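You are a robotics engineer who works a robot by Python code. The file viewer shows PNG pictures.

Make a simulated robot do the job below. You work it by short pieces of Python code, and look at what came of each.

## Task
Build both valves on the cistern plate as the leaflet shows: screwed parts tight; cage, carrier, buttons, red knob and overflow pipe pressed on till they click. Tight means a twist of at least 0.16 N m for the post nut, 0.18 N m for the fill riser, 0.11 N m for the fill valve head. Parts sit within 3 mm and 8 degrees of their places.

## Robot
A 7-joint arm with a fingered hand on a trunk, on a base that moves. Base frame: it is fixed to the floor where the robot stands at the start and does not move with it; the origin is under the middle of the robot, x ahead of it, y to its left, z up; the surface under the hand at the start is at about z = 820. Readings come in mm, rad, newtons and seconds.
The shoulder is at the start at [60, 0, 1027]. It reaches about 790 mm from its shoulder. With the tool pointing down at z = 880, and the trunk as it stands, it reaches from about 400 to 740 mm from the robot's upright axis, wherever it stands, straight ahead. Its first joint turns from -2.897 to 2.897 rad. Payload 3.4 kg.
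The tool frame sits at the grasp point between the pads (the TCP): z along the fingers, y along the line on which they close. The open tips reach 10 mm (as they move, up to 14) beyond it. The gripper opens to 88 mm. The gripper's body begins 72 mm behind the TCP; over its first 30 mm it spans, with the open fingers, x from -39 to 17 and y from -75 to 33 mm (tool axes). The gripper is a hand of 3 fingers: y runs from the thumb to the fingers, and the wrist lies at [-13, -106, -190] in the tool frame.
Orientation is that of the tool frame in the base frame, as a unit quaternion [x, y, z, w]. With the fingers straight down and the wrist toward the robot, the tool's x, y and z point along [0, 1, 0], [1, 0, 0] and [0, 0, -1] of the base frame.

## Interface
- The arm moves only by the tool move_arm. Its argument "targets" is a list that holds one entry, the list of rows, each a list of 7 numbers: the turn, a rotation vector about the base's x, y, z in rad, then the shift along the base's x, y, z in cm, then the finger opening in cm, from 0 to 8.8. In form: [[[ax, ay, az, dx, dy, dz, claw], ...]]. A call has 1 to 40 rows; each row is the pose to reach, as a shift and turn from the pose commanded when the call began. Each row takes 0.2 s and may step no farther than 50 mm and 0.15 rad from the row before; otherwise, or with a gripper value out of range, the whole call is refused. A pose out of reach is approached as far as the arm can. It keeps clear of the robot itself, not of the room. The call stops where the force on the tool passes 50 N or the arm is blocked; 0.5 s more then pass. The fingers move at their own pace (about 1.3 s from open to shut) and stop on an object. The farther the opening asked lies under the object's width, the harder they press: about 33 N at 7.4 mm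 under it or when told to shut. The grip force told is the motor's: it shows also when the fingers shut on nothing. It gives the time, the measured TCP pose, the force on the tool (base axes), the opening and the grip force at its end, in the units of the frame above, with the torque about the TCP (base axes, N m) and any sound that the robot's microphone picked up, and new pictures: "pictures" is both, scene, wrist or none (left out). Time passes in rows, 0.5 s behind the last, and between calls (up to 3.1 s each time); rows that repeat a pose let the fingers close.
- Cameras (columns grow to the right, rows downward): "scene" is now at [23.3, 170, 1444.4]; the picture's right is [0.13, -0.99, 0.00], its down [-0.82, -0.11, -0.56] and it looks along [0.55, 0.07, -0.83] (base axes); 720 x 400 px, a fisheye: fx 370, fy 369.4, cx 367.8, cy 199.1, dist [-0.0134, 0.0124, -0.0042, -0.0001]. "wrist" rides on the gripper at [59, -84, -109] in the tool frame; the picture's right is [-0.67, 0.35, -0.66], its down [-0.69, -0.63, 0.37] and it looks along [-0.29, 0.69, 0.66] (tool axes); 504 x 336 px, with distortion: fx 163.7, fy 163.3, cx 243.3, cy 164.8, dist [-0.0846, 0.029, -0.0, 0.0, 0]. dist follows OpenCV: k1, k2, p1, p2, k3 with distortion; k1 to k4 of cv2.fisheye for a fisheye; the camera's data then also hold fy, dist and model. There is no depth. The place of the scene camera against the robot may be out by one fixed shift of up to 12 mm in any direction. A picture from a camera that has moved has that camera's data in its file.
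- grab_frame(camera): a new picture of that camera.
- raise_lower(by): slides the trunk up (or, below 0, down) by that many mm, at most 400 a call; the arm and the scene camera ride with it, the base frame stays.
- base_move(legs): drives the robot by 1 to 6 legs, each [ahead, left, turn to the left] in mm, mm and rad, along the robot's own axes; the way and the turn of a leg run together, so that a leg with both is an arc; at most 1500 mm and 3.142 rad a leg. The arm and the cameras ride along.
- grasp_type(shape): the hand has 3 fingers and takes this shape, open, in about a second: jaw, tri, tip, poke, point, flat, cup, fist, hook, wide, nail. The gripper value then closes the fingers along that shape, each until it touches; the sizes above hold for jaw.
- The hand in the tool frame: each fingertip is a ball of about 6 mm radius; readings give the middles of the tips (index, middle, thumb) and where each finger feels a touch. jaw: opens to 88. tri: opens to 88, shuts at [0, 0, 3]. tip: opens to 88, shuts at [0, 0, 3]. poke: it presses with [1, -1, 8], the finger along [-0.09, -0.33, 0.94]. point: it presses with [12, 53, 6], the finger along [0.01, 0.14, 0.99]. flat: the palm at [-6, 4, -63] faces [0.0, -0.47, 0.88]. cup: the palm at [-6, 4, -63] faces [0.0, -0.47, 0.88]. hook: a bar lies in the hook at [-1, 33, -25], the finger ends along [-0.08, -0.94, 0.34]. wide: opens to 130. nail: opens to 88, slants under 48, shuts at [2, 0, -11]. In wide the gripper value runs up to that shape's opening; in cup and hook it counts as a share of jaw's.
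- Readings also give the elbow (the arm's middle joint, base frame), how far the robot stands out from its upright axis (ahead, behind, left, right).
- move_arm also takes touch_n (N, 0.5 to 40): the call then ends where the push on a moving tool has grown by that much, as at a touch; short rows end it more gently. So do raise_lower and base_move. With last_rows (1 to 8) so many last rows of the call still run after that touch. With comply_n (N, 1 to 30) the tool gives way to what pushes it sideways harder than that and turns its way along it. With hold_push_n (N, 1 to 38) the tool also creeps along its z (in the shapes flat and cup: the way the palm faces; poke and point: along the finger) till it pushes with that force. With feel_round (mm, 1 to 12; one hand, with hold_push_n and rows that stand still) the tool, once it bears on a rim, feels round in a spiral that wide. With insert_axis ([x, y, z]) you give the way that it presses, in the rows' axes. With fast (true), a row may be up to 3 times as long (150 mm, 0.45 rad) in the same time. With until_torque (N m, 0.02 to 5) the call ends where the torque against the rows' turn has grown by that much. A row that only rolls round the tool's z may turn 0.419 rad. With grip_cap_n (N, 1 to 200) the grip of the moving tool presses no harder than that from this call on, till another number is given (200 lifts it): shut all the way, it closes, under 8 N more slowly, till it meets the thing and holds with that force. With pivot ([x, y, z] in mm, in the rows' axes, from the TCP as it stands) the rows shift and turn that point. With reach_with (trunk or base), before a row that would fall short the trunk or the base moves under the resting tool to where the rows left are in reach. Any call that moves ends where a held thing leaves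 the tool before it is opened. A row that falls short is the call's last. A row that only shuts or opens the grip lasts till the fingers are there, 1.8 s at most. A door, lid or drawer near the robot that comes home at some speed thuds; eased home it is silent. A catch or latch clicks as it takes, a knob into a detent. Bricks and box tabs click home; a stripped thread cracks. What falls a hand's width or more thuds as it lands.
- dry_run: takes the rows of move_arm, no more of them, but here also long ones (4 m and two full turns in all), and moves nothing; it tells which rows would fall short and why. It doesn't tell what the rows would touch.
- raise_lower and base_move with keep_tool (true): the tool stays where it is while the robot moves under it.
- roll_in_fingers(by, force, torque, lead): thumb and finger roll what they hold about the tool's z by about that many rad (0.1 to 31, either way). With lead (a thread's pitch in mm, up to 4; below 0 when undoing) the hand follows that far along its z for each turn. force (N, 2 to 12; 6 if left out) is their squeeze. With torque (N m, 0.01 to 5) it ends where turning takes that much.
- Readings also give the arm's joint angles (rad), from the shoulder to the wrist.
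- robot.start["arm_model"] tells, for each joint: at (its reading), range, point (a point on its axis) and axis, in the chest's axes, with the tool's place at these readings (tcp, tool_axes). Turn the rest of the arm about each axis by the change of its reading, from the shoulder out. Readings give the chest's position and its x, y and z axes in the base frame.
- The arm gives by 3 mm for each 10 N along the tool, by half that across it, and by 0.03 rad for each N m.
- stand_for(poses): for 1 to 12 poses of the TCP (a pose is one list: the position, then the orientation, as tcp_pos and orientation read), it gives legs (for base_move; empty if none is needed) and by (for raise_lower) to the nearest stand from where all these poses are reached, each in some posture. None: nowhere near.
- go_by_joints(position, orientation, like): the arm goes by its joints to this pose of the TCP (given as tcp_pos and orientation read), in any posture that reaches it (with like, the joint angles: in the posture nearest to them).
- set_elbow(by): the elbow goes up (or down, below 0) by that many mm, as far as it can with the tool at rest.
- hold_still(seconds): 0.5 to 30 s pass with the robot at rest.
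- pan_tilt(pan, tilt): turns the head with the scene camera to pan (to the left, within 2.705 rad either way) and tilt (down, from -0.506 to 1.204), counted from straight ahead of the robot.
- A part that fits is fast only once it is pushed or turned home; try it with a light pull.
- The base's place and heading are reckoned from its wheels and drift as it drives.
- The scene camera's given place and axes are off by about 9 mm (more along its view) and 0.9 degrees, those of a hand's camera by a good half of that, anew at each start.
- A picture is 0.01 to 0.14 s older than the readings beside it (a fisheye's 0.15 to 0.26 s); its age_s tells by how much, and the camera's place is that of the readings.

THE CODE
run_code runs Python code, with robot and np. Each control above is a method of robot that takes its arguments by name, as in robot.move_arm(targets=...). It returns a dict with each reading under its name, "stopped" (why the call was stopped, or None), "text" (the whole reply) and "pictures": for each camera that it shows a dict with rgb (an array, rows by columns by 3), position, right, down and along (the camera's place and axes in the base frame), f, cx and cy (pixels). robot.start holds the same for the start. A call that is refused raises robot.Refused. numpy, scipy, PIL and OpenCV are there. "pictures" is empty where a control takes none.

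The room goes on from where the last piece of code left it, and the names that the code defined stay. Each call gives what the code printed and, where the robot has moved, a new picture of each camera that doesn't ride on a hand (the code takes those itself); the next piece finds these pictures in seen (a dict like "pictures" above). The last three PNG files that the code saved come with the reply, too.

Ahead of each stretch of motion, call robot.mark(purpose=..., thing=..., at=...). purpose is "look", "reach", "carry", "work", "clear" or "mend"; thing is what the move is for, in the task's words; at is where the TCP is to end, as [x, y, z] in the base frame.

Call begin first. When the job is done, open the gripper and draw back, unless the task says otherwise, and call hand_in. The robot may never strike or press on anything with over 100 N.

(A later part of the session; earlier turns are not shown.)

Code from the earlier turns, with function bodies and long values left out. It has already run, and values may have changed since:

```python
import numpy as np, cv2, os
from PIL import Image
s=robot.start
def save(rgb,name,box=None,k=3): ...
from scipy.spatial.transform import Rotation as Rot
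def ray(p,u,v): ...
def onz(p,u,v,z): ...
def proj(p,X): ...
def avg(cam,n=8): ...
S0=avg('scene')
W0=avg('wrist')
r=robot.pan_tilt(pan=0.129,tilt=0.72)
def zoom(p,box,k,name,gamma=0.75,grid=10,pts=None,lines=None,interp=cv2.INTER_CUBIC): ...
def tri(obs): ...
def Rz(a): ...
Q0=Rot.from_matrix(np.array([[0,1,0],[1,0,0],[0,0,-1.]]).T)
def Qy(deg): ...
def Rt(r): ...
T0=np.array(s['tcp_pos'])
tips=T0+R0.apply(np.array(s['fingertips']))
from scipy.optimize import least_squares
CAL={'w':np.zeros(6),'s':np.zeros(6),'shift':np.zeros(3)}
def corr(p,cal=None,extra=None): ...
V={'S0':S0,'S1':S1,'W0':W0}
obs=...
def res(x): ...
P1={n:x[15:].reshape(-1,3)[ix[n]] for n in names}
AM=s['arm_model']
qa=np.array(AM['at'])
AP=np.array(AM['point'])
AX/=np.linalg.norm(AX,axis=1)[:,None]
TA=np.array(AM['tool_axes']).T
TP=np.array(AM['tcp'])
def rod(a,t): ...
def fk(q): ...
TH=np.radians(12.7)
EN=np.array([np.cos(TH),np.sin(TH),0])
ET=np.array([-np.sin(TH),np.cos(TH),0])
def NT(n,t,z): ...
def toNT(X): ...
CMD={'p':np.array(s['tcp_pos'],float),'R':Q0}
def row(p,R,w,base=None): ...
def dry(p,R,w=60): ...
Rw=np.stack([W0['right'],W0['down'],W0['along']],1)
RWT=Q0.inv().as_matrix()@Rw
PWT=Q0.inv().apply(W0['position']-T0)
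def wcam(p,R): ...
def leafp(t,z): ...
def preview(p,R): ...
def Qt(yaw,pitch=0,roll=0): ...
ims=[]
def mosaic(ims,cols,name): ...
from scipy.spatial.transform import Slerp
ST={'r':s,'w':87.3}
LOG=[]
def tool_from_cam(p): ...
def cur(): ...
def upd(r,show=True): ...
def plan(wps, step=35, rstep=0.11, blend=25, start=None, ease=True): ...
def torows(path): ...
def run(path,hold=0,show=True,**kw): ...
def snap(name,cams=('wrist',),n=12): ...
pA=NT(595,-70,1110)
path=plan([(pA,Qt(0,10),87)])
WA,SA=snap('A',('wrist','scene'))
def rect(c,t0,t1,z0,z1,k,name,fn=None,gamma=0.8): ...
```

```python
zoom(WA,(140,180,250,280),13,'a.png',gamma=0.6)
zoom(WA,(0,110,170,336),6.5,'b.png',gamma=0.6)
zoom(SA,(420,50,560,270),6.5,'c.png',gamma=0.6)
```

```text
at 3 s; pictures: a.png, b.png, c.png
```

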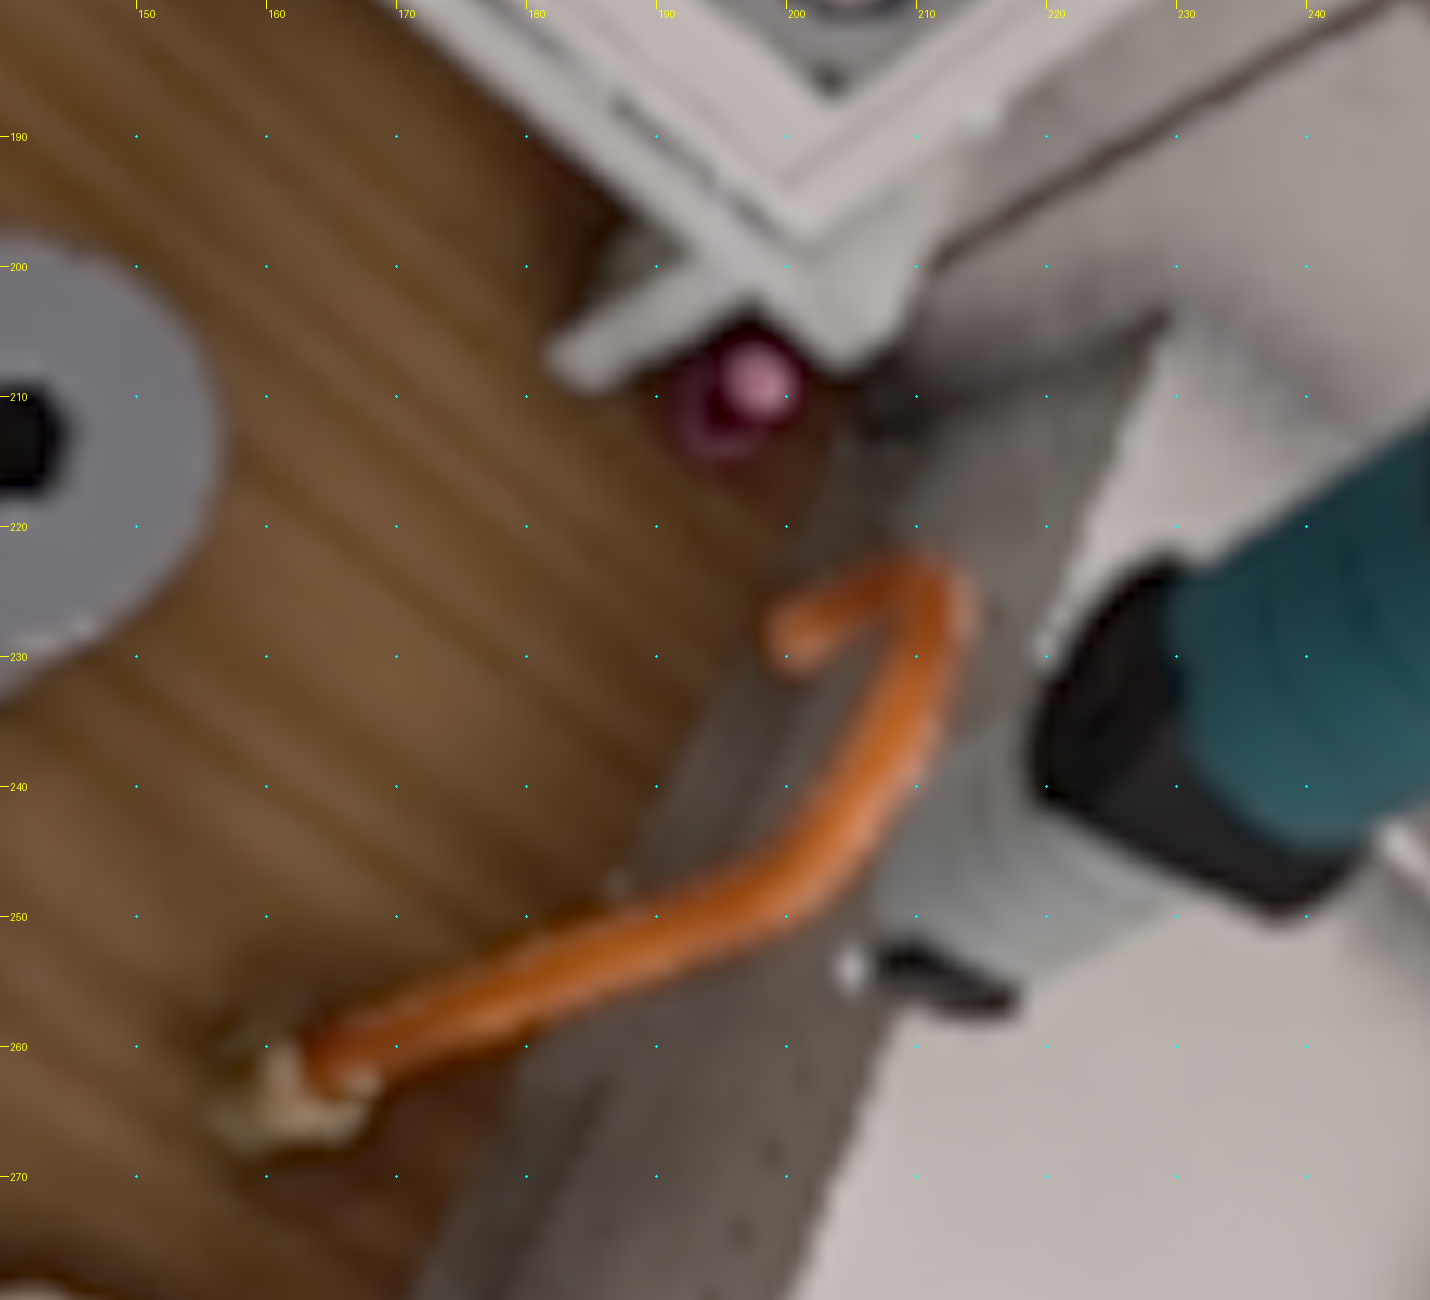

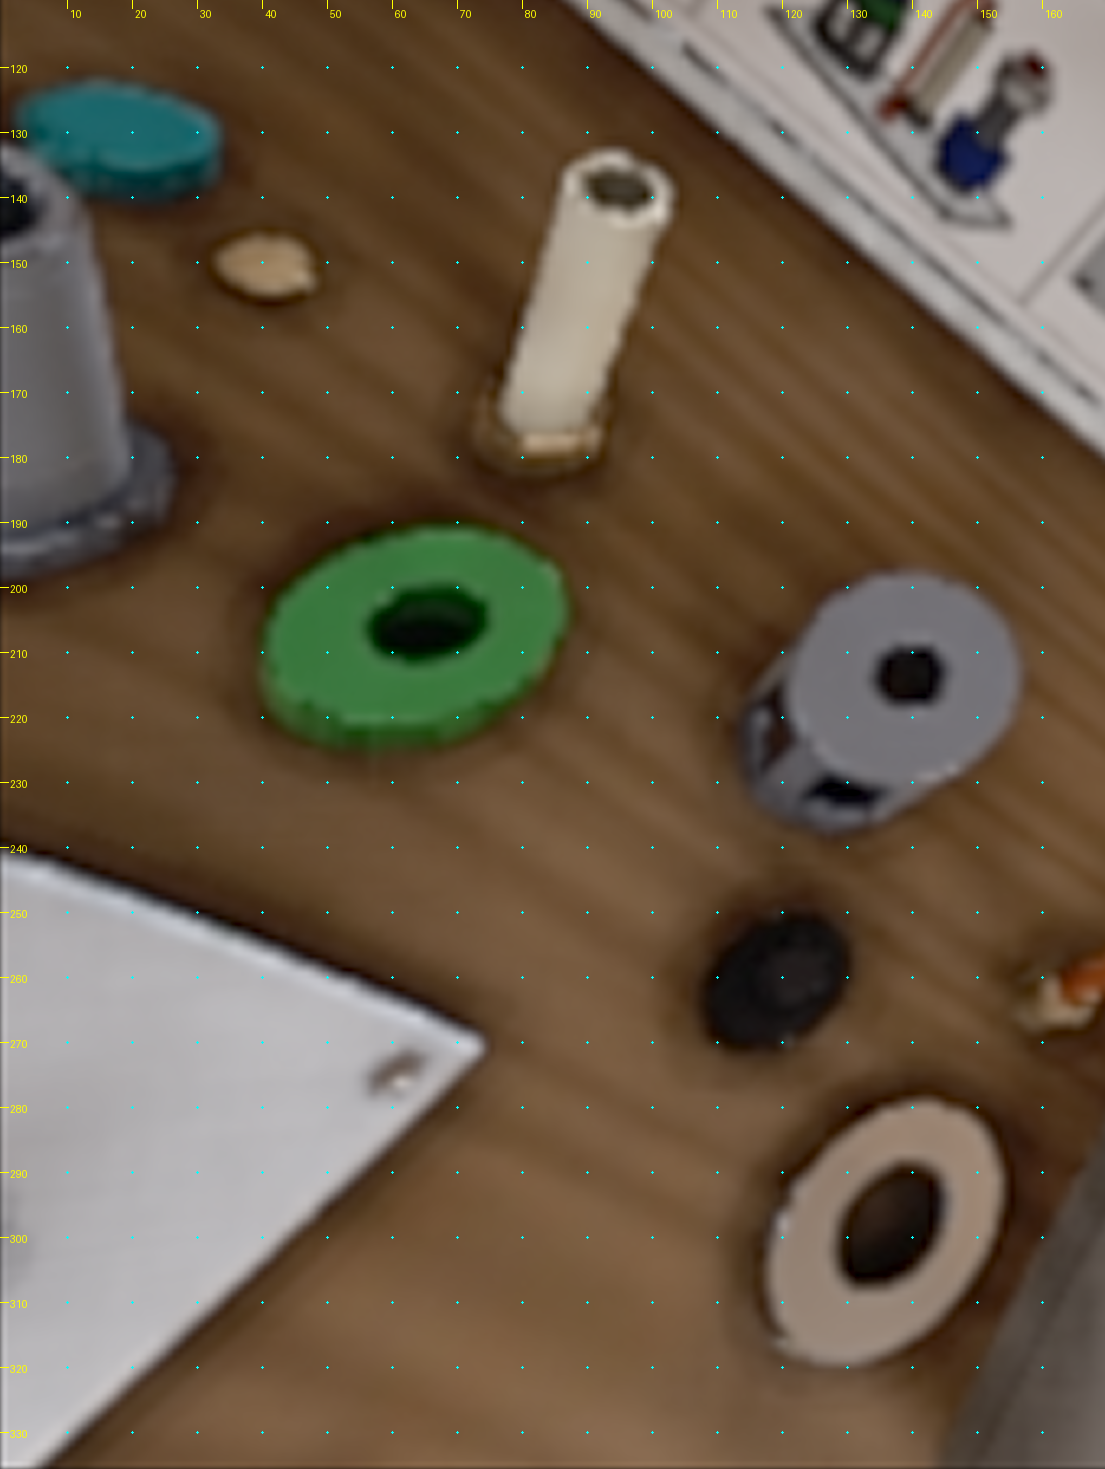

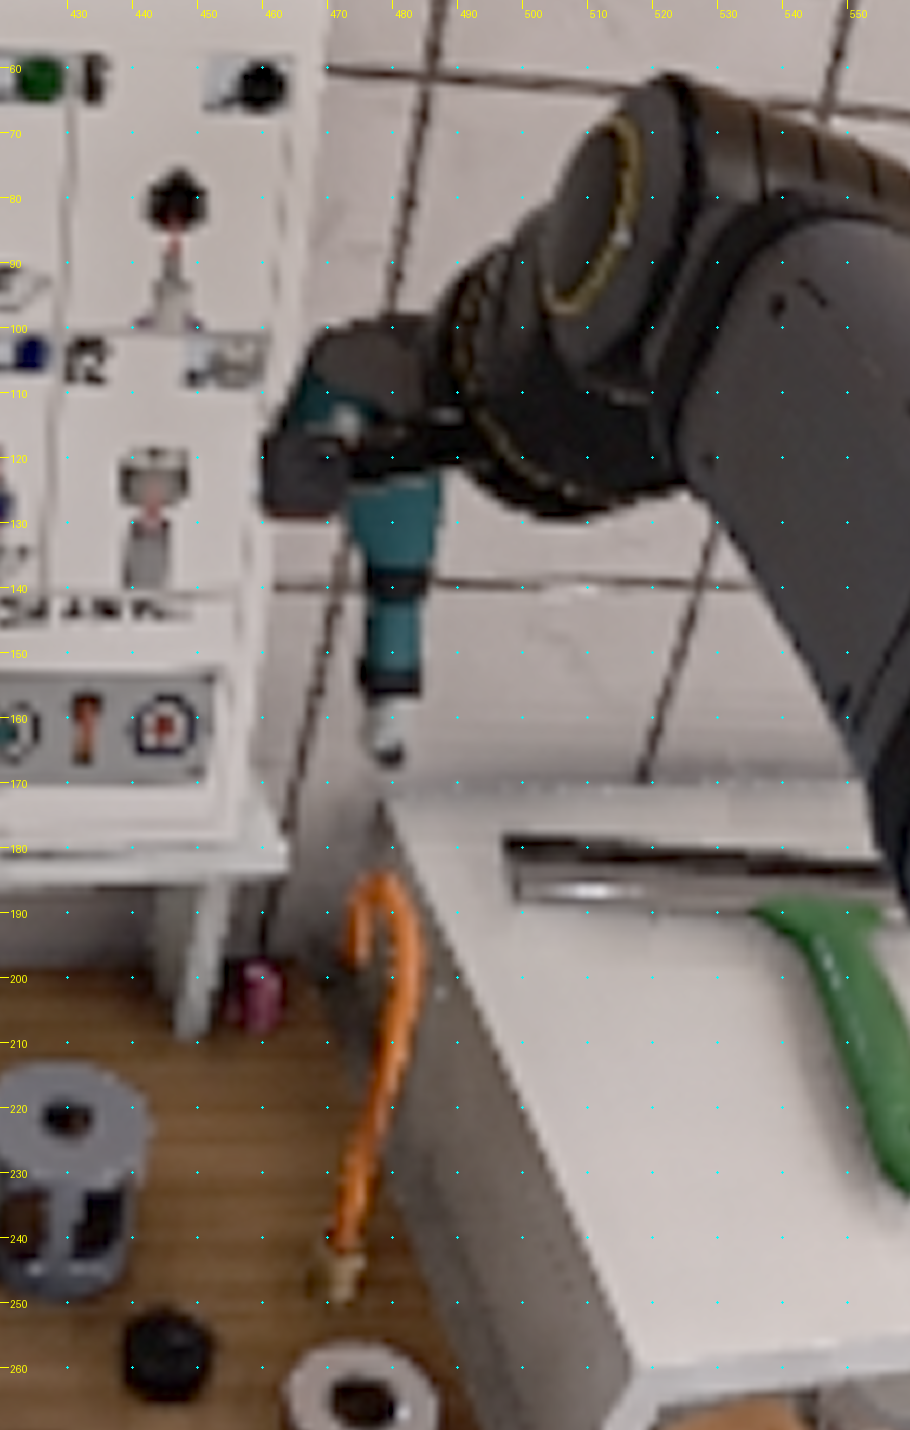

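```python
obs2=list(obs)
for n,uv,sg in [('teal',(18,129),1.2),('tan',(40.5,150.5),2),('ovf',(94.7,138.5),.5),('green',(65.5,205.6),.5),('cage',(139.7,213.6),.5),('nut',(122,259),2),('chrome',(136.6,297.7),.6),('scr_br',(60.5,275),.6),('pink',(198,208.8),.6),('LledgeR',(204.5,206.5),1),('hooktop',(211,226),2),('Lred',(204.5,175.2),.7),('L15',(85.5,34),1.5),('L10',(165.5,18.5),1.5),('L11',(208,66),1.5)]:
    obs2.append(('WA',n,uv,sg))
obs2+=[('WA','shelfB',(229.5,204),1),('SA','shelfB',(478.5,172.5),1),('W0','shelfB',(245,172),1),('WA','leafTR',(363,80),1),('W0','leafTR',(321,109),1),('SA','leafTR',(470.5,43.5),1),
 ('WA','legR',(184,208),1),('SA','legR',(449,209),1),('W0','legR',(215.5,177),1),('WA','hooktip',(201,228.7),.7),('SA','hooktip',(475,197),.7),('W0','hooktip',(233,188),.7),('WA','hookbase',(164,261.5),1),('SA','hookbase',(472.5,242),1),('S0','hookbase',(474.5,134.5),1),
 ('SA','pink',(459.5,199),.7),('SA','cage',(430,221.5),.6),('SA','chrome',(475.5,265.5),.6),('SA','LledgeR',(463.5,181.3),1),('W0','L10',(210.5,84),1.5),('W0','L11',(234.5,105.5),1.5),('S1','L10',(364,105.5),1.5),('S1','L11',(398.5,104.5),1.5)]
stA=V['WA']['state']; tipsA=np.array(stA['tcp_pos'])+Rt(stA).apply(stA['fingertips'])
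known=[('S1',tips[2],(434.3,154.5),1.5),('S0',tips[2],(437.3,35),1.5),('SA',tipsA[2],(479.3,162.5),1.5),('W0',tips[2],(214,245),1.5),('W0',tips[0],(252,158.5),1.5),('W0',tips[1],(260.5,166.5),1.5)]
def BA(obs,known,verbose=True):
    names=sorted({o[1] for o in obs}); ix={n:i for i,n in enumerate(names)}
    views=sorted({o[0] for o in obs}|{k[0] for k in known}); vi={v:i for i,v in enumerate(views)}; nv=len(views)
    G={v:(np.array([ix[o[1]] for o in obs if o[0]==v],int),np.array([o[2] for o in obs if o[0]==v],float).reshape(-1,2),np.array([o[3] for o in obs if o[0]==v],float)) for v in views}
    def res(x):
        cal={'w':x[:6],'s':x[6:12],'shift':x[12:15]}; E=x[15:15+6*nv].reshape(-1,6); P=x[15+6*nv:].reshape(-1,3)
        C={k:corr(V[k],cal,E[vi[k]]) for k in views}
        r=[x[:3]/0.006,x[3:6]/3.5,x[6:9]/0.01,x[9:12]/6,x[12:15]/6,E[:,:3].ravel()/0.0012,E[:,3:].ravel()/0.4]
        for v in views:
            i,uv,sg=G[v]
            if len(i): r.append(((proj(C[v],P[i])-uv)/sg[:,None]).ravel())
        for v,X,uv,sg in known: r.append((proj(C[v],X)[0]-uv)/sg)
        z=np.array([P[ix[n],2] for n in('scr_bl','scr_br','scr_fl','scr_fr')]); r.append((z-z.mean())/0.3)
        r.append((P[ix['post'],:2]-P[ix['postb'],:2])/1.0); r.append([(P[ix['LledgeL'],2]-P[ix['LledgeR'],2])/1.])
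        return np.concatenate(r)
    Pi=[tri([(corr(V[o[0]]),*o[2]) for o in obs if o[1]==n])[0] for n in names]
    x0=np.concatenate([CAL['w'],CAL['s'],CAL['shift'],np.zeros(6*nv)]+Pi)
    sol=least_squares(res,x0,loss='soft_l1',x_scale='jac'); x=sol.x
    CAL.update(w=x[:6],s=x[6:12],shift=x[12:15]); P={n:x[15+6*nv:].reshape(-1,3)[ix[n]] for n in names}
    cov=np.linalg.inv(sol.jac.T@sol.jac); sd=np.sqrt(np.diag(cov))
    print('cost',sol.cost,len(obs),'\nw',x[:6].round(4),sd[:6].round(4),'\ns',x[6:15].round(4))
    if verbose:
        for n in names: print(n,P[n].round(1),'nt',toNT(P[n]).round(1),sd[15+6*nv:].reshape(-1,3)[ix[n]].round(1))
    for v,n,uv,sg in obs:
        e=proj(corr(V[v],CAL,x[15:15+6*nv].reshape(-1,6)[vi[v]]),P[n])[0]-uv
        if np.abs(e).max()>2*sg: print('  big',v,n,e.round(1))
    return P
P1=BA(obs2,known)
```

```text
cost 11.050107762962455 106 
w [-0.0065  0.0024  0.0017 -0.5048  0.1512  0.3601] [0.0051 0.0043 0.0045 1.0878 1.2834 1.9619] 
s [-0.0189 -0.0056 -0.0108  0.6213  3.0783  3.5056  0.9707 -0.5044 -5.3076]
L10 [ 662.3  263.5 1126.9] nt [ 704.1  111.4 1126.9] [3.8 2.9 2.7]
L11 [ 678.4  199.5 1126.2] nt [ 705.7   45.4 1126.2] [5.7 2.5 3.3]
L13 [ 606.7  456.5 1039.2] nt [ 692.2  312.  1039.2] [7.7 6.9 7.5]
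L15 [ 636.4  326.6 1039. ] nt [ 692.6  178.7 1039. ] [3.  3.  3.3]
L3 [ 659.2  333.8 1213.3] nt [ 716.4  180.8 1213.3] [17.2  6.8  6.6]
L8 [ 630.4  394.9 1128.2] nt [ 701.8  246.7 1128.2] [10.6  6.7  7.1]
LledgeL [582.7 484.4 952.8] nt [674.9 344.5 952.8] [5.5 6.  6.8]
LledgeR [679.8  46.2 952.9] nt [ 673.3 -104.3  952.9] [6.7 2.6 6.8]
Lred [ 682.3   93.9 1001. ] nt [ 686.3  -58.4 1001. ] [9.3 1.8 9.2]
blue [532.1 477.3 862.2] nt [624.  348.6 862.2] [4.  4.7 6.7]
cage [613.2 111.2 884.6] nt [622.6 -26.4 884.6] [3.  1.7 4.8]
chrome [541.2   3.  836.7] nt [ 528.6 -116.1  836.7] [2.8 2.2 4.6]
green [554.4 191.  848.5] nt [582.8  64.5 848.5] [2.4 1.9 4.5]
head [531.4 328.9 847. ] nt [590.7 204.  847. ] [ 9.6  5.7 15.3]
hookbase [604.1   9.1 843.9] nt [ 591.3 -123.9  843.9] [4.3 2.7 7. ]
hooktip [658.4  17.8 929.2] nt [ 646.2 -127.3  929.2] [5.7 2.8 7.1]
hooktop [648.9  20.2 970.7] nt [ 637.5 -123.   970.7] [11.1  5.1 12.6]
inlet [459.  129.7 858.4] nt [476.3  25.6 858.4] [3.6 2.1 6.3]
knob [480.4 436.1 836.4] nt [564.5 319.8 836.4] [3.4 4.1 6.6]
leafTR [ 723.    72.5 1251.6] nt [ 721.3  -88.2 1251.6] [4.6 1.8 1.9]
legR [728.1  57.4 820.7] nt [ 722.9 -104.1  820.7] [ 9.6  3.1 12.2]
nut [562.4  67.9 834.3] nt [563.6 -57.4 834.3] [ 4.7  3.3 10.2]
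osock [467.4 195.7 854.9] nt [499.   88.2 854.9] [3.6 2.1 6.4]
ovf [604.5 233.8 951.7] nt [641.1  95.2 951.7] [2.5 2.  3.7]
pink [741.7  33.8 845.6] nt [ 731.  -130.1  845.6] [ 8.7  2.9 10.5]
post [431.5 255.7 982.5] nt [477.1 154.6 982.5] [3.  2.3 6.2]
postb [431.4 255.8 844.1] nt [477.1 154.7 844.1] [2.9 2.2 5.9]
purple [565.6 406.2 839.6] nt [641.1 272.  839.6] [5.2 4.3 8.1]
riser [528.2 260.9 944.2] nt [572.7 138.4 944.2] [4.3 2.2 5.9]
rsock [422.9 186.9 861.6] nt [453.6  89.3 861.6] [3.  2.  5.7]
scr_bl [462.5 299.5 834.5] nt [517.  190.5 834.5] [2.6 2.3 4. ]
scr_br [505.8 108.4 834.4] nt [517.2  -5.4 834.4] [2.4 1.8 3.9]
scr_fl [383.6 282.4 834.5] nt [436.3 191.1 834.5] [2.4 2.2 4. ]
scr_fr [426.2  91.3 834.5] nt [435.8  -4.7 834.5] [2.5 2.  4. ]
seal [387.  338.  834.9] nt [451.8 244.7 834.9] [2.7 2.8 5.6]
shelfB [778.   -5.8 907.4] nt [ 757.7 -176.7  907.4] [16.2  5.7 14.8]
tan [584.4 301.1 829.8] nt [636.3 165.3 829.8] [4.  4.4 8.3]
teal [580.8 337.9 839.5] nt [640.9 201.9 839.5] [2.7 2.8 4.7]
washer [495.  390.4 822.7] nt [568.7 272.  822.7] [3.8 3.7 7.1]
wtube [445.9 353.8 936.8] nt [512.7 247.2 936.8] [2.6 2.7 4.8]
yellow [465.8 -14.8 853.2] nt [ 451.2 -116.8  853.2] [4.  3.1 6.7]
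at 3 s; pictures: none, as the robot has not moved
```

```python
pB=NT(590,150,1120)
path=plan([(pB,Qt(-12,10),75)])
print(robot.dry_run(targets=[torows(path)])['text'][:60])
robot.mark(purpose='look',thing='leaflet',at=list(pB))
run(path)
WB,SB=snap('B',('wrist','scene'))
zoom(WB,(0,0,504,336),3,'a.png',grid=50); rect(WB,40,350,940,1250,4.6,'b.png',gamma=1.0); zoom(SB,(300,30,500,230),6.5,'c.png',gamma=0.6)
```

```text
every row is in reach
fingertips at the last pose, as now be
t 5.8 stop: None | tcp [ 543.5  275.7 1117.6] nt [ 590.8  149.5 1117.6] ypr [-11.71 -10.15  -0.17] F [1.3, -0.6, 0.6] T [0.0, 0.0, 0.02] w 73.0 g 0.1
   > joints allow a turn about the tool's z of: [0.873, -1.571]
   q [-0.7, 0.344, -0.079, 1.251, -0.536, 0.904, 0.813] chest [-1.3, 1.5, 1026.1] tips [[5.4, 42.4, 2.5], [-8.5, 44.1, 2.8], [-0.6, -44.2, 1.8]]
at 6 s; pictures: scene, a.png, b.png, c.png
```

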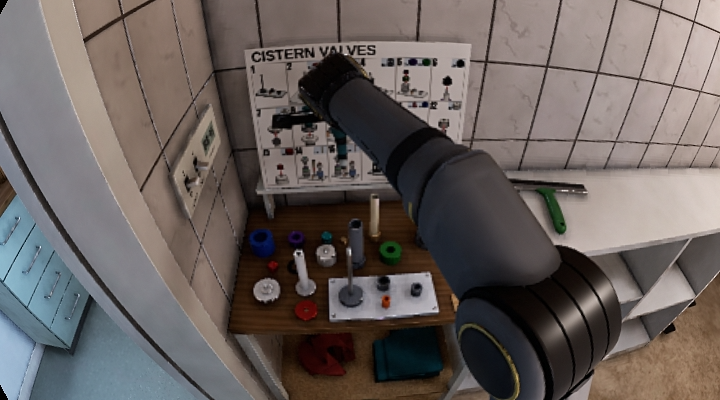

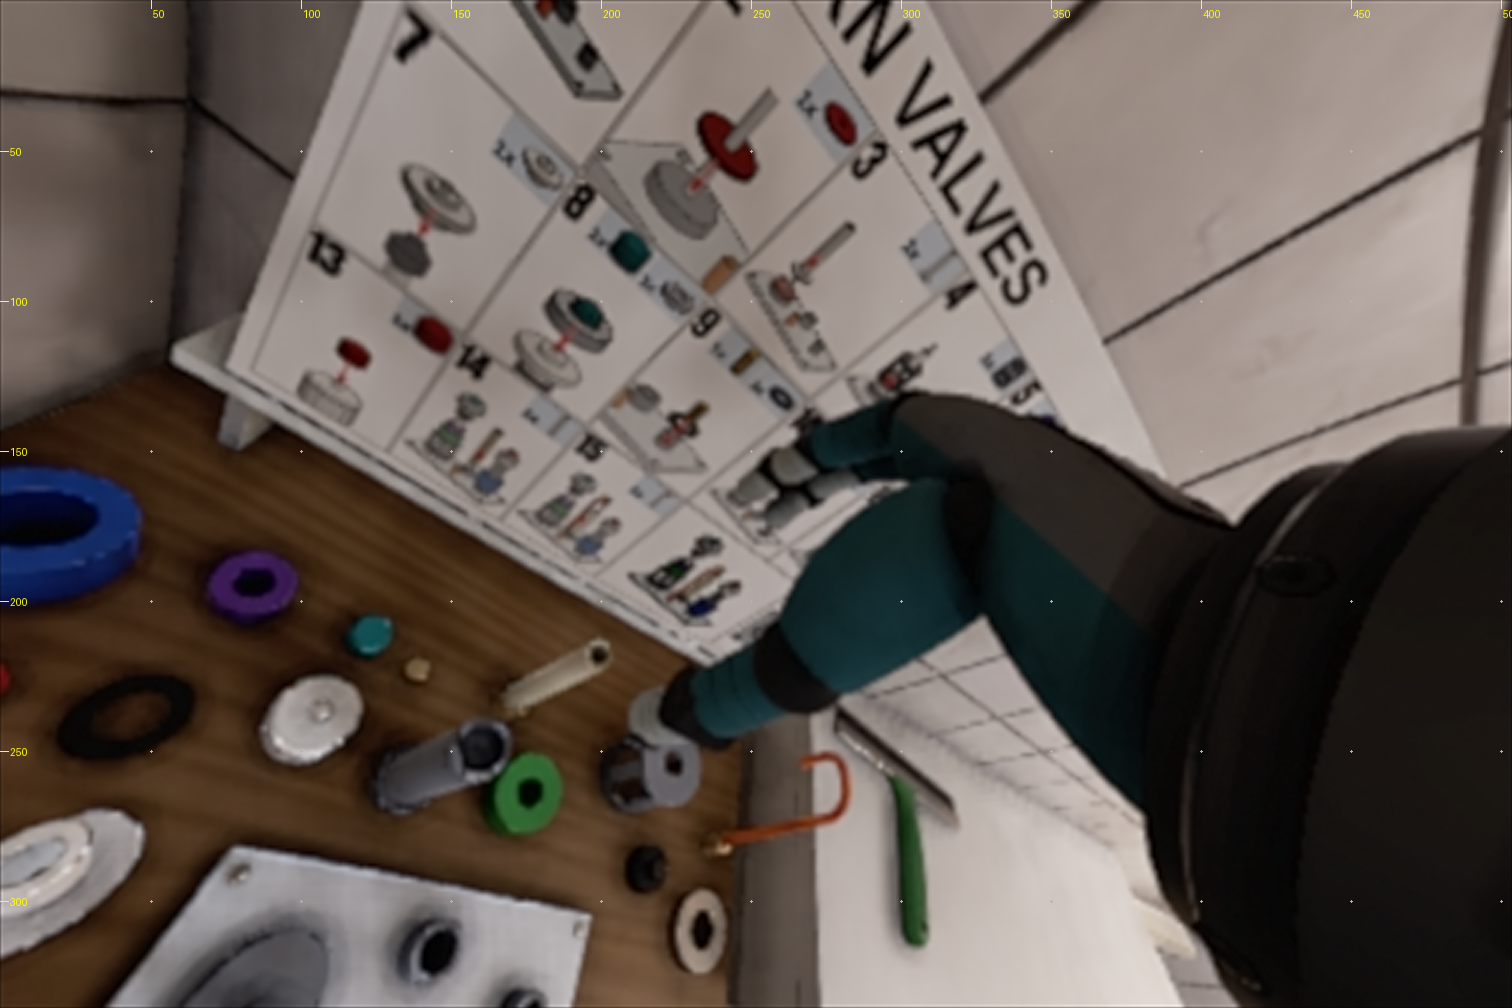

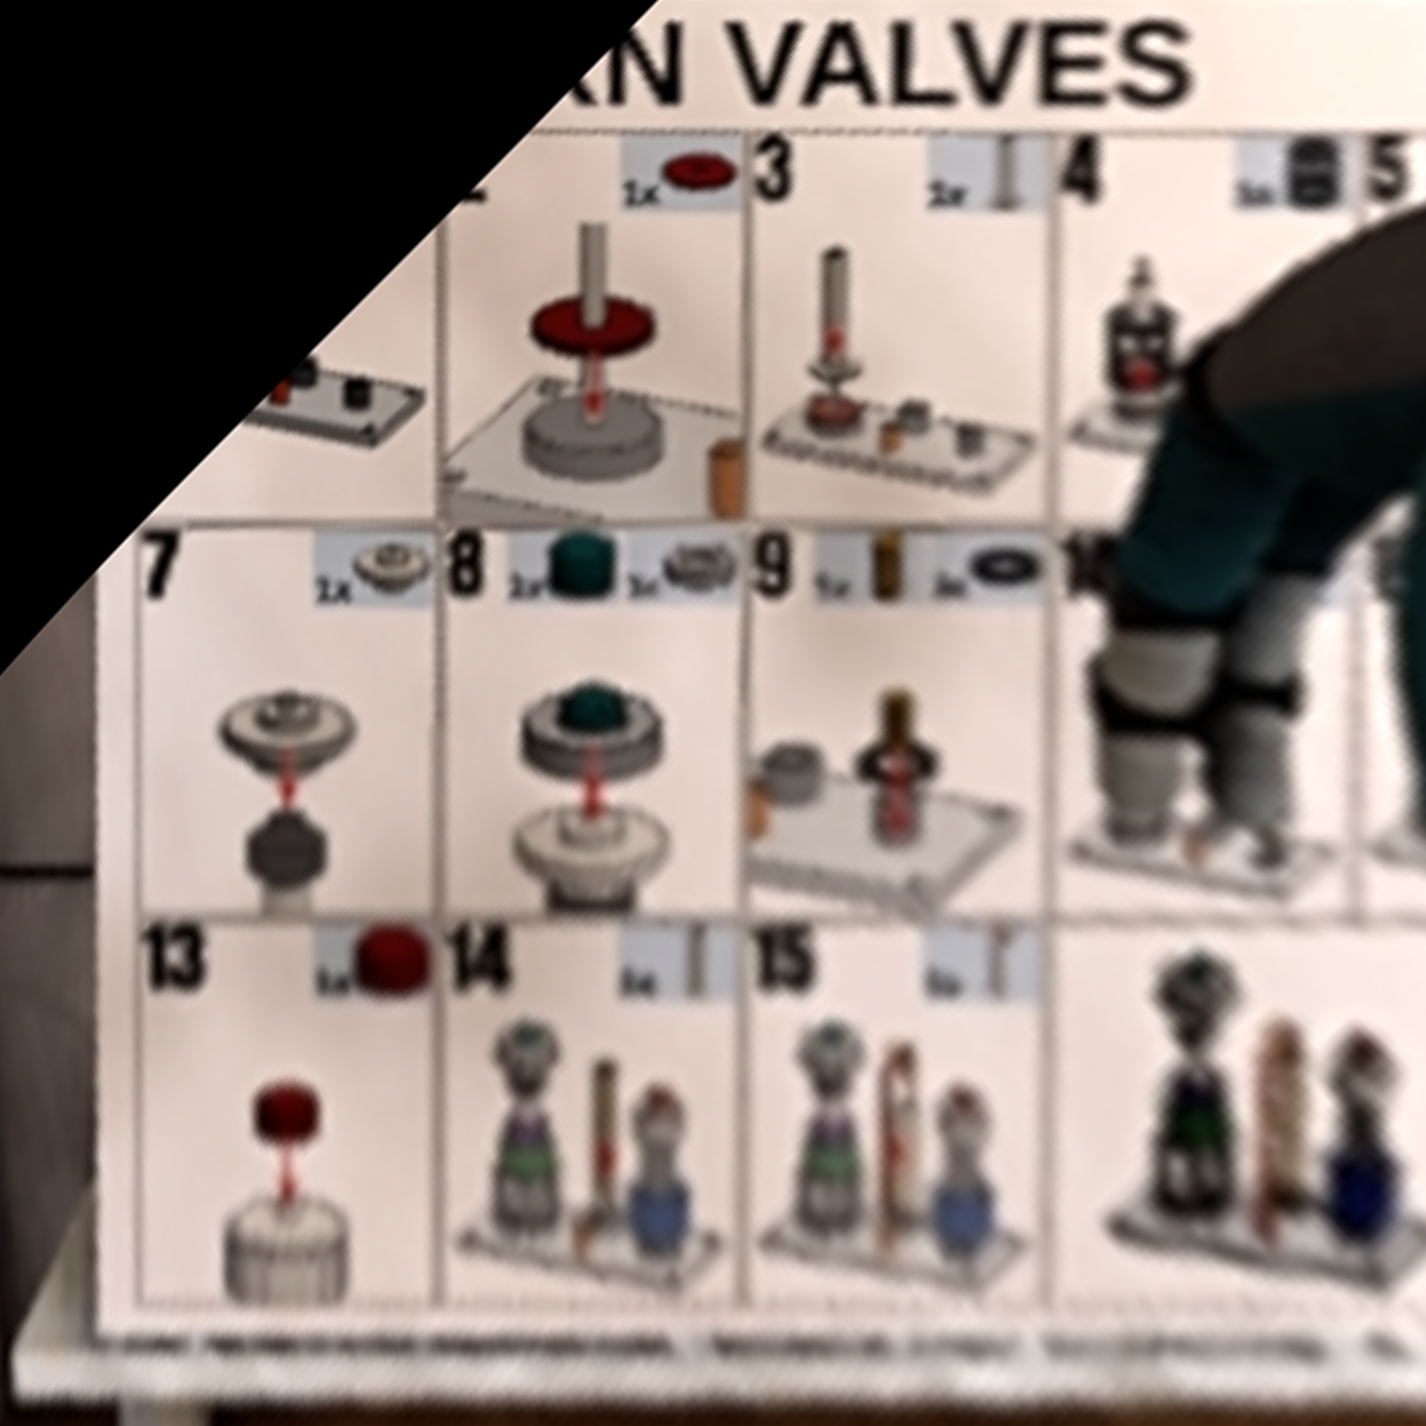

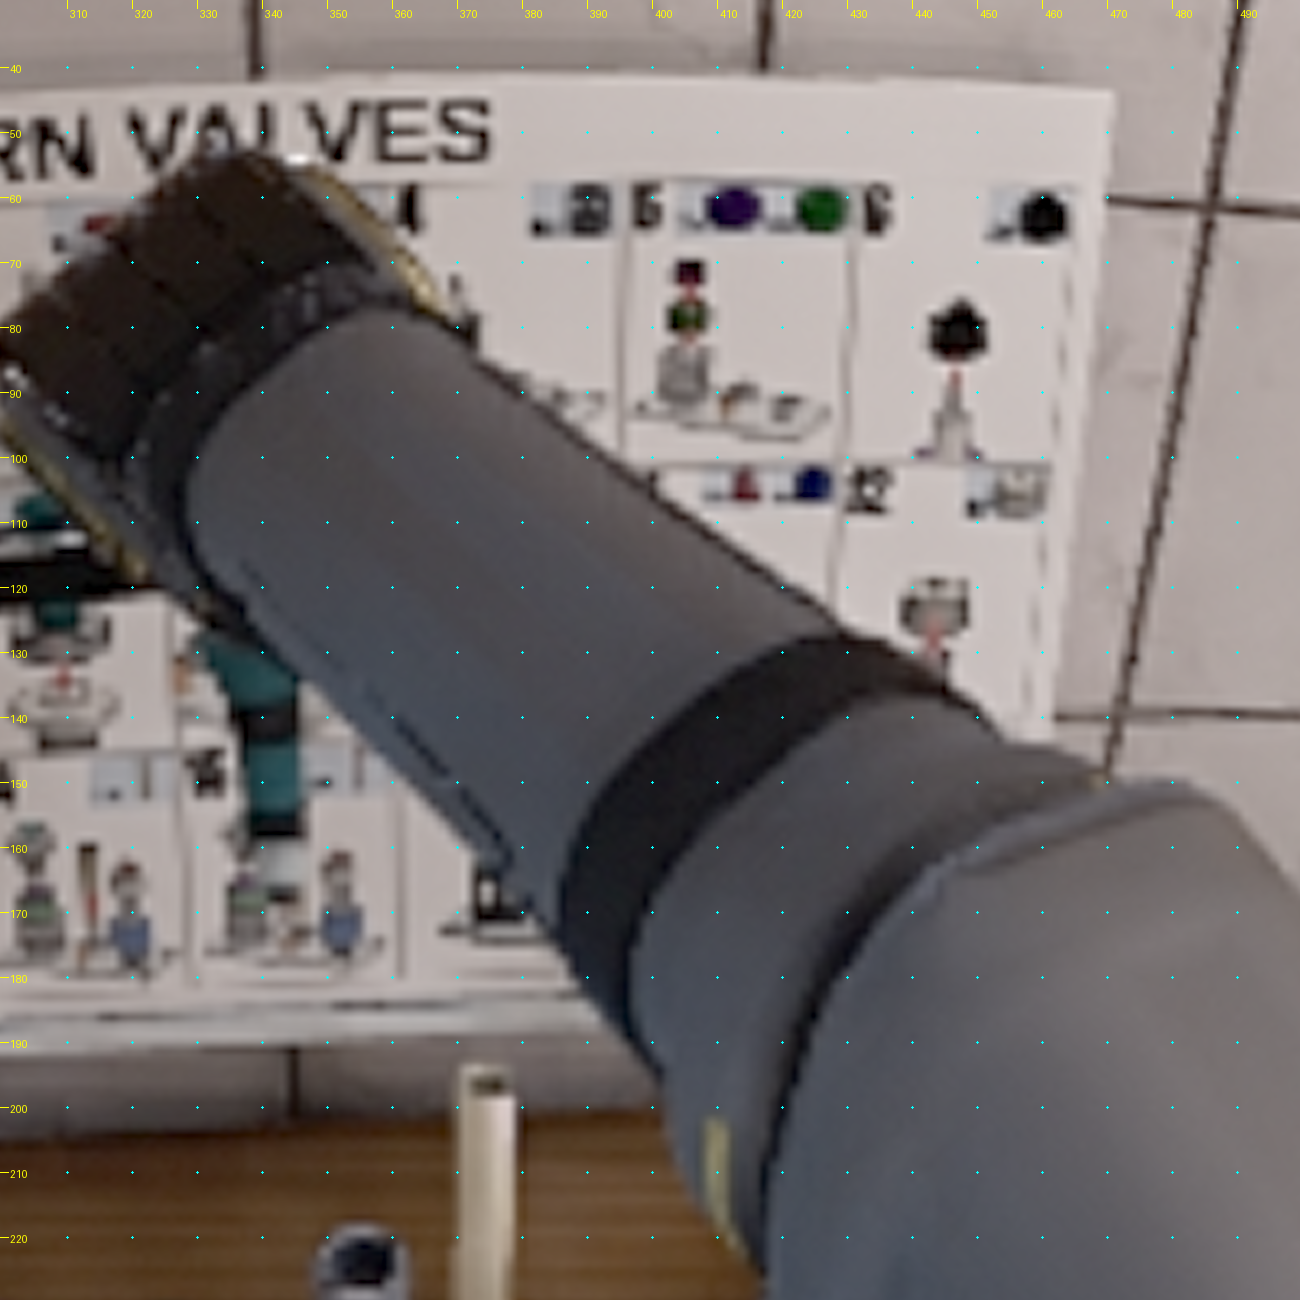

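```python
nm=['blue','purple','teal','tan','head','riser','ovf','green','cage','nut','chrome','washer','scr_bl','scr_br','osock','inlet','hooktip','hookbase','hooktop','wtube','postb']
zoom(WB,(0,145,150,336),7.5,'a.png',gamma=0.6,pts=proj(WB,[P1[n] for n in nm]))
zoom(WB,(120,200,290,336),9,'b.png',gamma=0.6,pts=proj(WB,[P1[n] for n in nm]))
for n in nm: print(n,proj(WB,P1[n]).round(1))
```

```text
blue [[ 12.8 173.3]]
purple [[ 85.6 194.3]]
teal [[124.4 211.5]]
tan [[139.4 222.6]]
head [[107.6 235.3]]
riser [[161.2 249.5]]
ovf [[200.  218.2]]
green [[177.1 263.9]]
cage [[224.7 254.4]]
nut [[217.1 287.5]]
chrome [[234.  309.4]]
washer [[ 44.3 237.9]]
scr_bl [[ 80.2 291. ]]
scr_br [[193.  309.2]]
osock [[147.5 316.1]]
inlet [[177.6 339.1]]
hooktip [[266.9 253.2]]
hookbase [[240.9 279.9]]
hooktop [[279.4 253.4]]
wtube [[ 12.4 286.5]]
postb [[ 85.2 335.7]]
at 6 s; pictures: a.png, b.png
```

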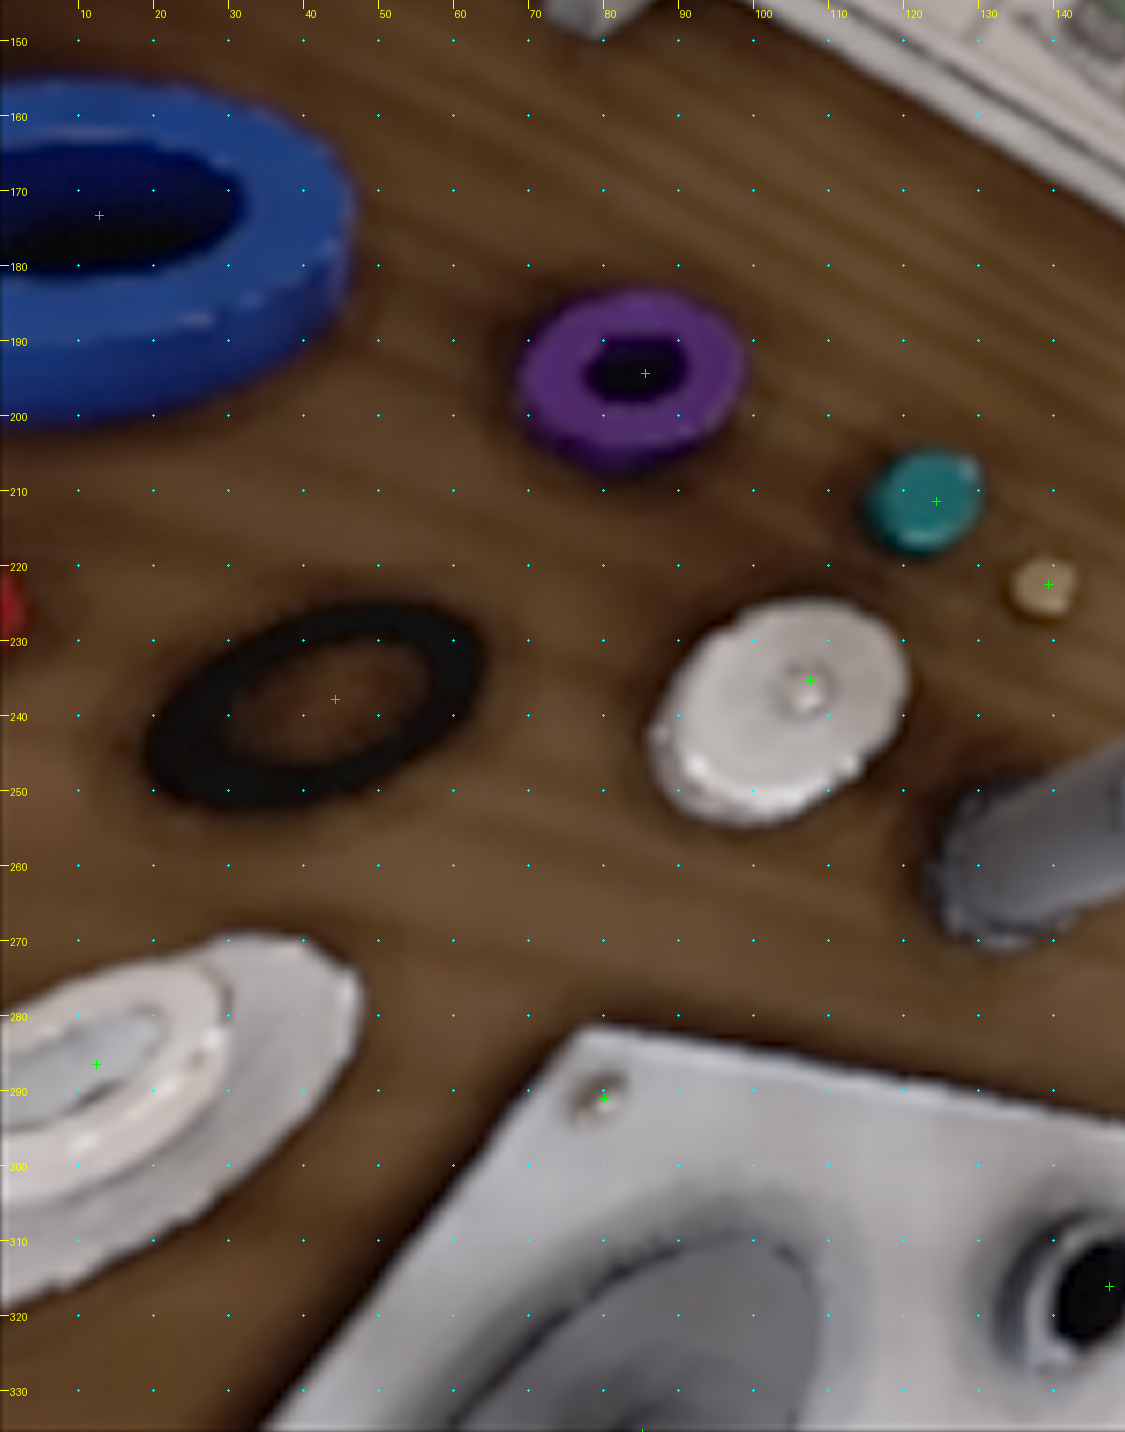

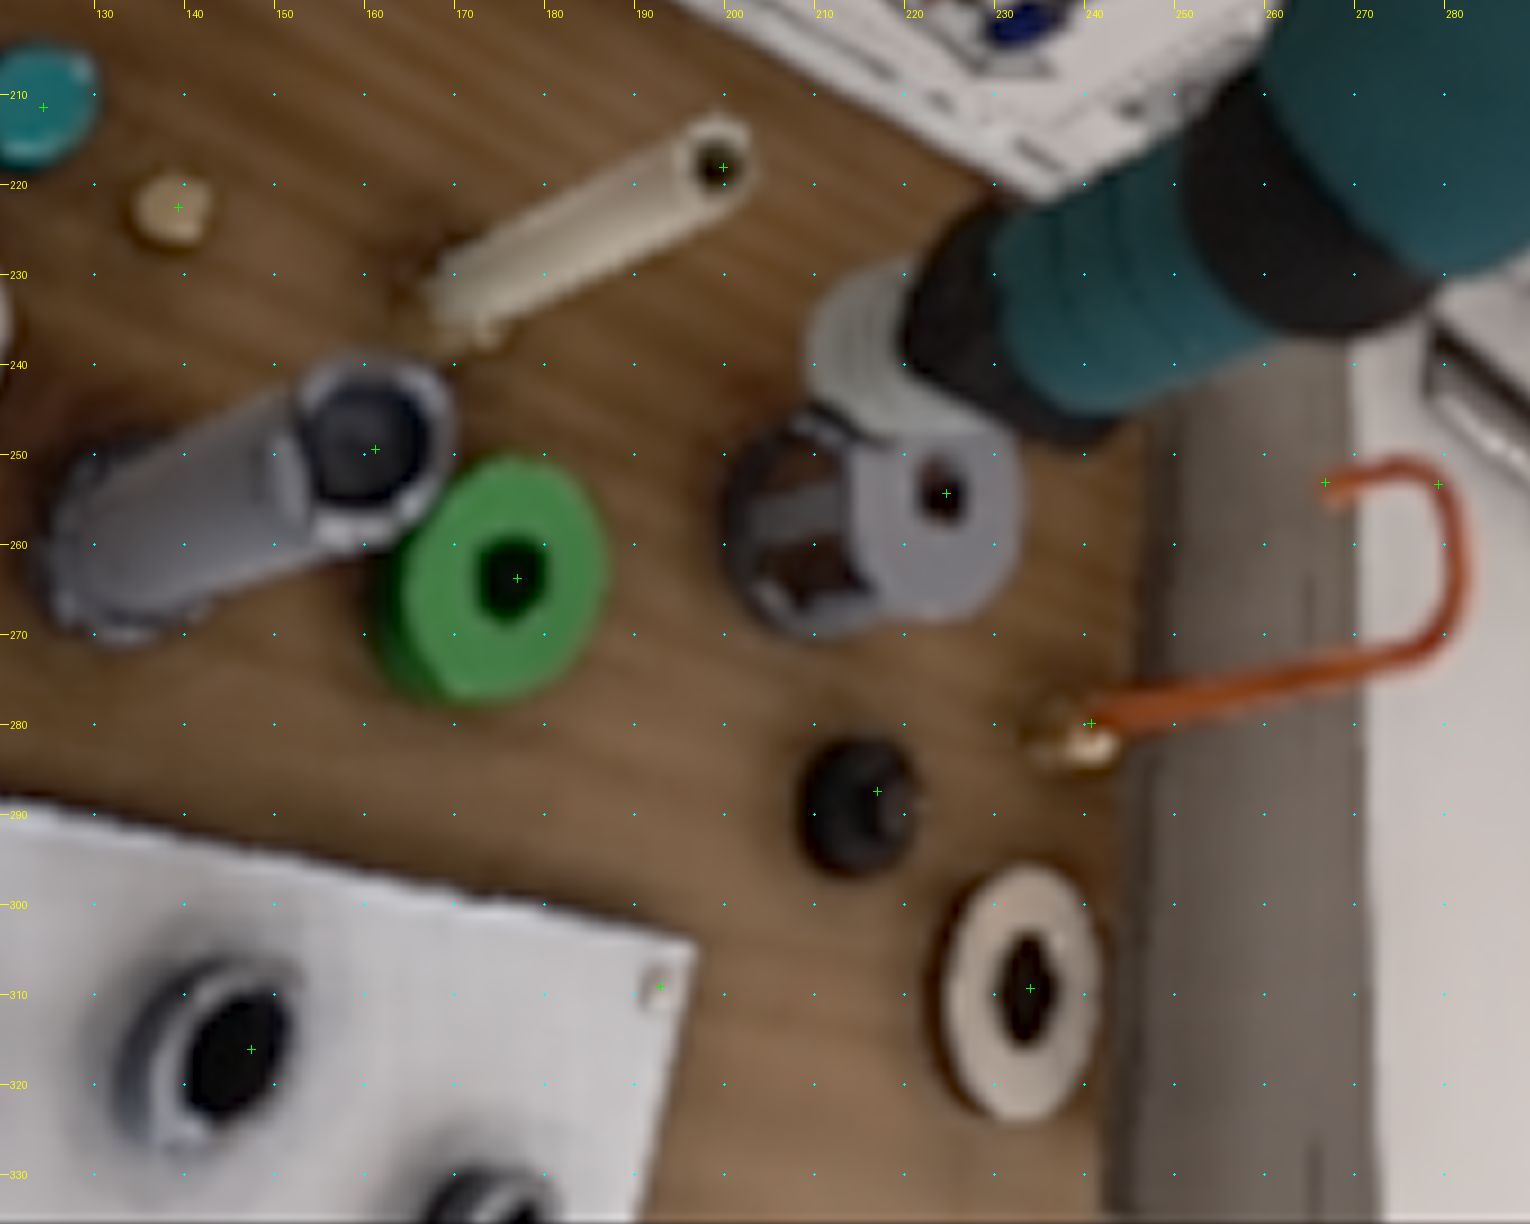

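```python
from scipy.ndimage import map_coordinates, gaussian_filter1d
from scipy.sparse import lil_matrix
def circ(c,r,n=48,R=None):
    a=np.linspace(0,2*np.pi,n,endpoint=False); d=np.stack([np.cos(a),np.sin(a),0*a],1)*r
    if R is not None: d=R.apply(d)
    return np.array(c,float)+d
def sample(rgb,uv):
    return np.stack([map_coordinates(rgb[...,k],[uv[...,1],uv[...,0]],order=3,mode='nearest',prefilter=False) for k in range(3)],-1)
def edges_at(c,X,Tn,win=2.0,minmag=4):
    # X: 3D points, Tn: 3D tangents; returns the edge points (uv), normals, strengths
    uv=proj(c,X); t=proj(c,X+Tn*0.05)-uv; t/=np.linalg.norm(t,axis=1)[:,None]+1e-12; nr=np.stack([t[:,1],-t[:,0]],1)
    ss=np.arange(-win-1.5,win+1.51,0.1)
    pr=sample(np.asarray(c['rgb'],float),uv[:,None,:]+nr[:,None,:]*ss[None,:,None])
    g=np.linalg.norm(np.gradient(pr,0.1,axis=1),axis=2)
    gw=g*np.exp(-0.5*(ss/(win*1.0))**2)[None]*(np.abs(ss)<=win)[None]
    i=gw.argmax(1); off=np.zeros(len(X)); mag=np.zeros(len(X))
    for k in range(len(X)):
        j=i[k]
        while 0<j<len(ss)-1 and max(g[k,j-1],g[k,j+1])>g[k,j]: j+=1 if g[k,j+1]>g[k,j-1] else -1
        if j<=0 or j>=len(ss)-1 or abs(ss[j])>win: continue
        a,b,cc=g[k,j-1:j+2]; off[k]=ss[j]+0.1*0.5*(a-cc)/(a-2*b+cc-1e-9); mag[k]=b
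    H,Wd=c['rgb'].shape[:2]
    ok=(mag>minmag)&(uv[:,0]>3)&(uv[:,0]<Wd-4)&(uv[:,1]>3)&(uv[:,1]<H-4)&((X-c['position'])@c['along']>5)
    return uv+nr*off[:,None],nr,mag,ok
ZT=822.
# solids: name -> list of (r,z0,z1) about the part's axis
AXY={n:P1[n][:2].copy() for n in ['blue','purple','teal','head','riser','ovf','green','cage','nut','chrome','washer','osock','inlet','rsock','wtube','post','seal','knob','yellow','pink','hookbase']}
AXY['carrier']=onz(corr(S0),267.5,182.5,842)[:2]
SOL={'blue':[(26,822,863)],'purple':[(18,822,840)],'teal':[(11,822,840)],'head':[(20,822,846)],'riser':[(13,822,944),(17,822,836)],'ovf':[(8,822,952)],'green':[(23,822,848)],'cage':[(26,822,884)],'nut':[(14,822,836)],'chrome':[(24,826,836)],'washer':[(18,822,825)],
 'osock':[(13,834,855)],'inlet':[(10,834,858)],'rsock':[(7,834,861)],'wtube':[(8,822,937),(20,822,826)],'post':[(4,834,982),(23,834,844)],'seal':[(22,830,835)],'knob':[(11,822,836)],'yellow':[(6,822,853)],'pink':[(10,822,846)],'hookbase':[(4,822,970)],'carrier':[(27,834,842)]}
def occluded(c,X,skip=(),margin=2.0,AX_=None,SOL_=None):
    AX_=AX_ or AXY; SOL_=SOL_ or SOL
    o=c['position']; D=o-X; occ=np.zeros(len(X),bool); Ln=np.linalg.norm(D,axis=1)
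    ss=np.arange(3,220,2.0); Q=X[:,None,:]+D[:,None,:]/Ln[:,None,None]*ss[None,:,None]; valid=ss[None,:]<Ln[:,None]
    for n,cs in SOL_.items():
        dd=np.linalg.norm(Q[...,:2]-AX_[n],axis=2)
        for r,z0,z1 in cs:
            if n in skip and z1<=X[:,2].max()+3: continue
            occ|=((dd<r+margin)&(Q[...,2]>z0-margin)&(Q[...,2]<z1+margin)&valid).any(1)
    return occ
HM=np.zeros((336,504),np.uint8)
cv2.fillPoly(HM,[np.array([(203,262),(203,228),(225,217),(247,200),(255,180),(236,172),(240,148),(265,136),(298,126),(340,130),(400,160),(450,142),(504,136),(504,336),(385,336),(376,275),(328,212),(280,238),(242,254),(220,262)],np.int32)],1)
def handmask(c,uv):
    if c['model']=='fisheye': return np.zeros(len(uv),bool)
    u=np.clip(np.nan_to_num(uv[:,0]).round().astype(int),0,503); v=np.clip(np.nan_to_num(uv[:,1]).round().astype(int),0,335); return HM[v,u]>0
# circles: name -> [part, z, r]
CI={'blue_i':['blue',863,14.5],'blue_o':['blue',863,26],'purple_i':['purple',840,9],'purple_o':['purple',840,18],'green_i':['green',848.5,9],'green_o':['green',848.5,23],'cage_i':['cage',884.6,8.5],'cage_o':['cage',884.6,26],
'chrome_i':['chrome',836.7,11.5],'chrome_o':['chrome',836.7,24],'washer_i':['washer',824,11],'washer_o':['washer',824,18],'teal_o':['teal',839.5,11],'riser_i':['riser',944,10],'ovf_i':['ovf',951.7,5.5],'wtube_i':['wtube',936.8,4.5],'wtube_f':['wtube',825,20],
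'osock_i':['osock',855,9.5],'inlet_i':['inlet',858.4,6],'seal_o':['seal',834,22],'seat_o':['post',844,23],'carrier_o':['carrier',842,27],'head_o':['head',846,20],'knob_o':['knob',836.4,10]}
def showc(c,box,k,name,names=None,gamma=0.6,extra=None):
    Ls=[]
    for n,(pt,z,r) in CI.items():
        if names and n not in names and pt not in names: continue
        X=circ([*AXY[pt],z],r,64)
        if ((X-c['position'])@c['along']).min()<10: continue
        uv=proj(c,X)
        if np.abs(uv).max()<900: Ls.append(np.vstack([uv,uv[:1]]))
    return zoom(c,box,k,name,gamma=gamma,lines=Ls+(extra or []))
obs3=list(obs2)+[('WB',n,uv,sg) for n,uv,sg in [('purple',(84.5,193.8),.5),('teal',(123.7,210.8),.8),('ovf',(199.2,218),.4),('riser',(160.3,249.3),.6),('green',(176.3,263.6),.4),('cage',(224.1,254.2),.4),('chrome',(233.7,309.6),.4),('washer',(43.4,238.8),.6),('scr_bl',(79.2,291),.5),('scr_br',(192.7,309.3),.5),('osock',(146,316.5),.5),('hooktip',(267.6,254),.7),('hookbase',(241.5,279.5),1),('LledgeL',(58,116),1),('L3',(289.5,53),1.5),('L8',(192.7,67),1.2),('L13',(108.5,85),1.2),('L15',(197,149.5),1.2)]]
P1=BA(obs3,known,verbose=False)
for n in AXY:
    if n in P1: AXY[n]=P1[n][:2].copy()
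showc(corr(V['W0']),(0,80,260,270),6,'a.png'); showc(corr(V['WB']),(0,145,260,336),6,'b.png'); showc(corr(V['S0']),(235,70,510,220),5.7,'c.png')
```

```text
cost 13.817085564034459 124 
w [-0.0046  0.0011  0.0016 -0.3098  0.5653  0.8562] [0.0041 0.0036 0.0034 0.9958 1.1671 1.8977] 
s [-0.0192 -0.007  -0.0114  0.8847  3.0408  3.7281  0.1686 -0.8733 -4.6181]
  big W0 hooktip [0.1 1.5]
at 6 s; pictures: a.png, b.png, c.png
```

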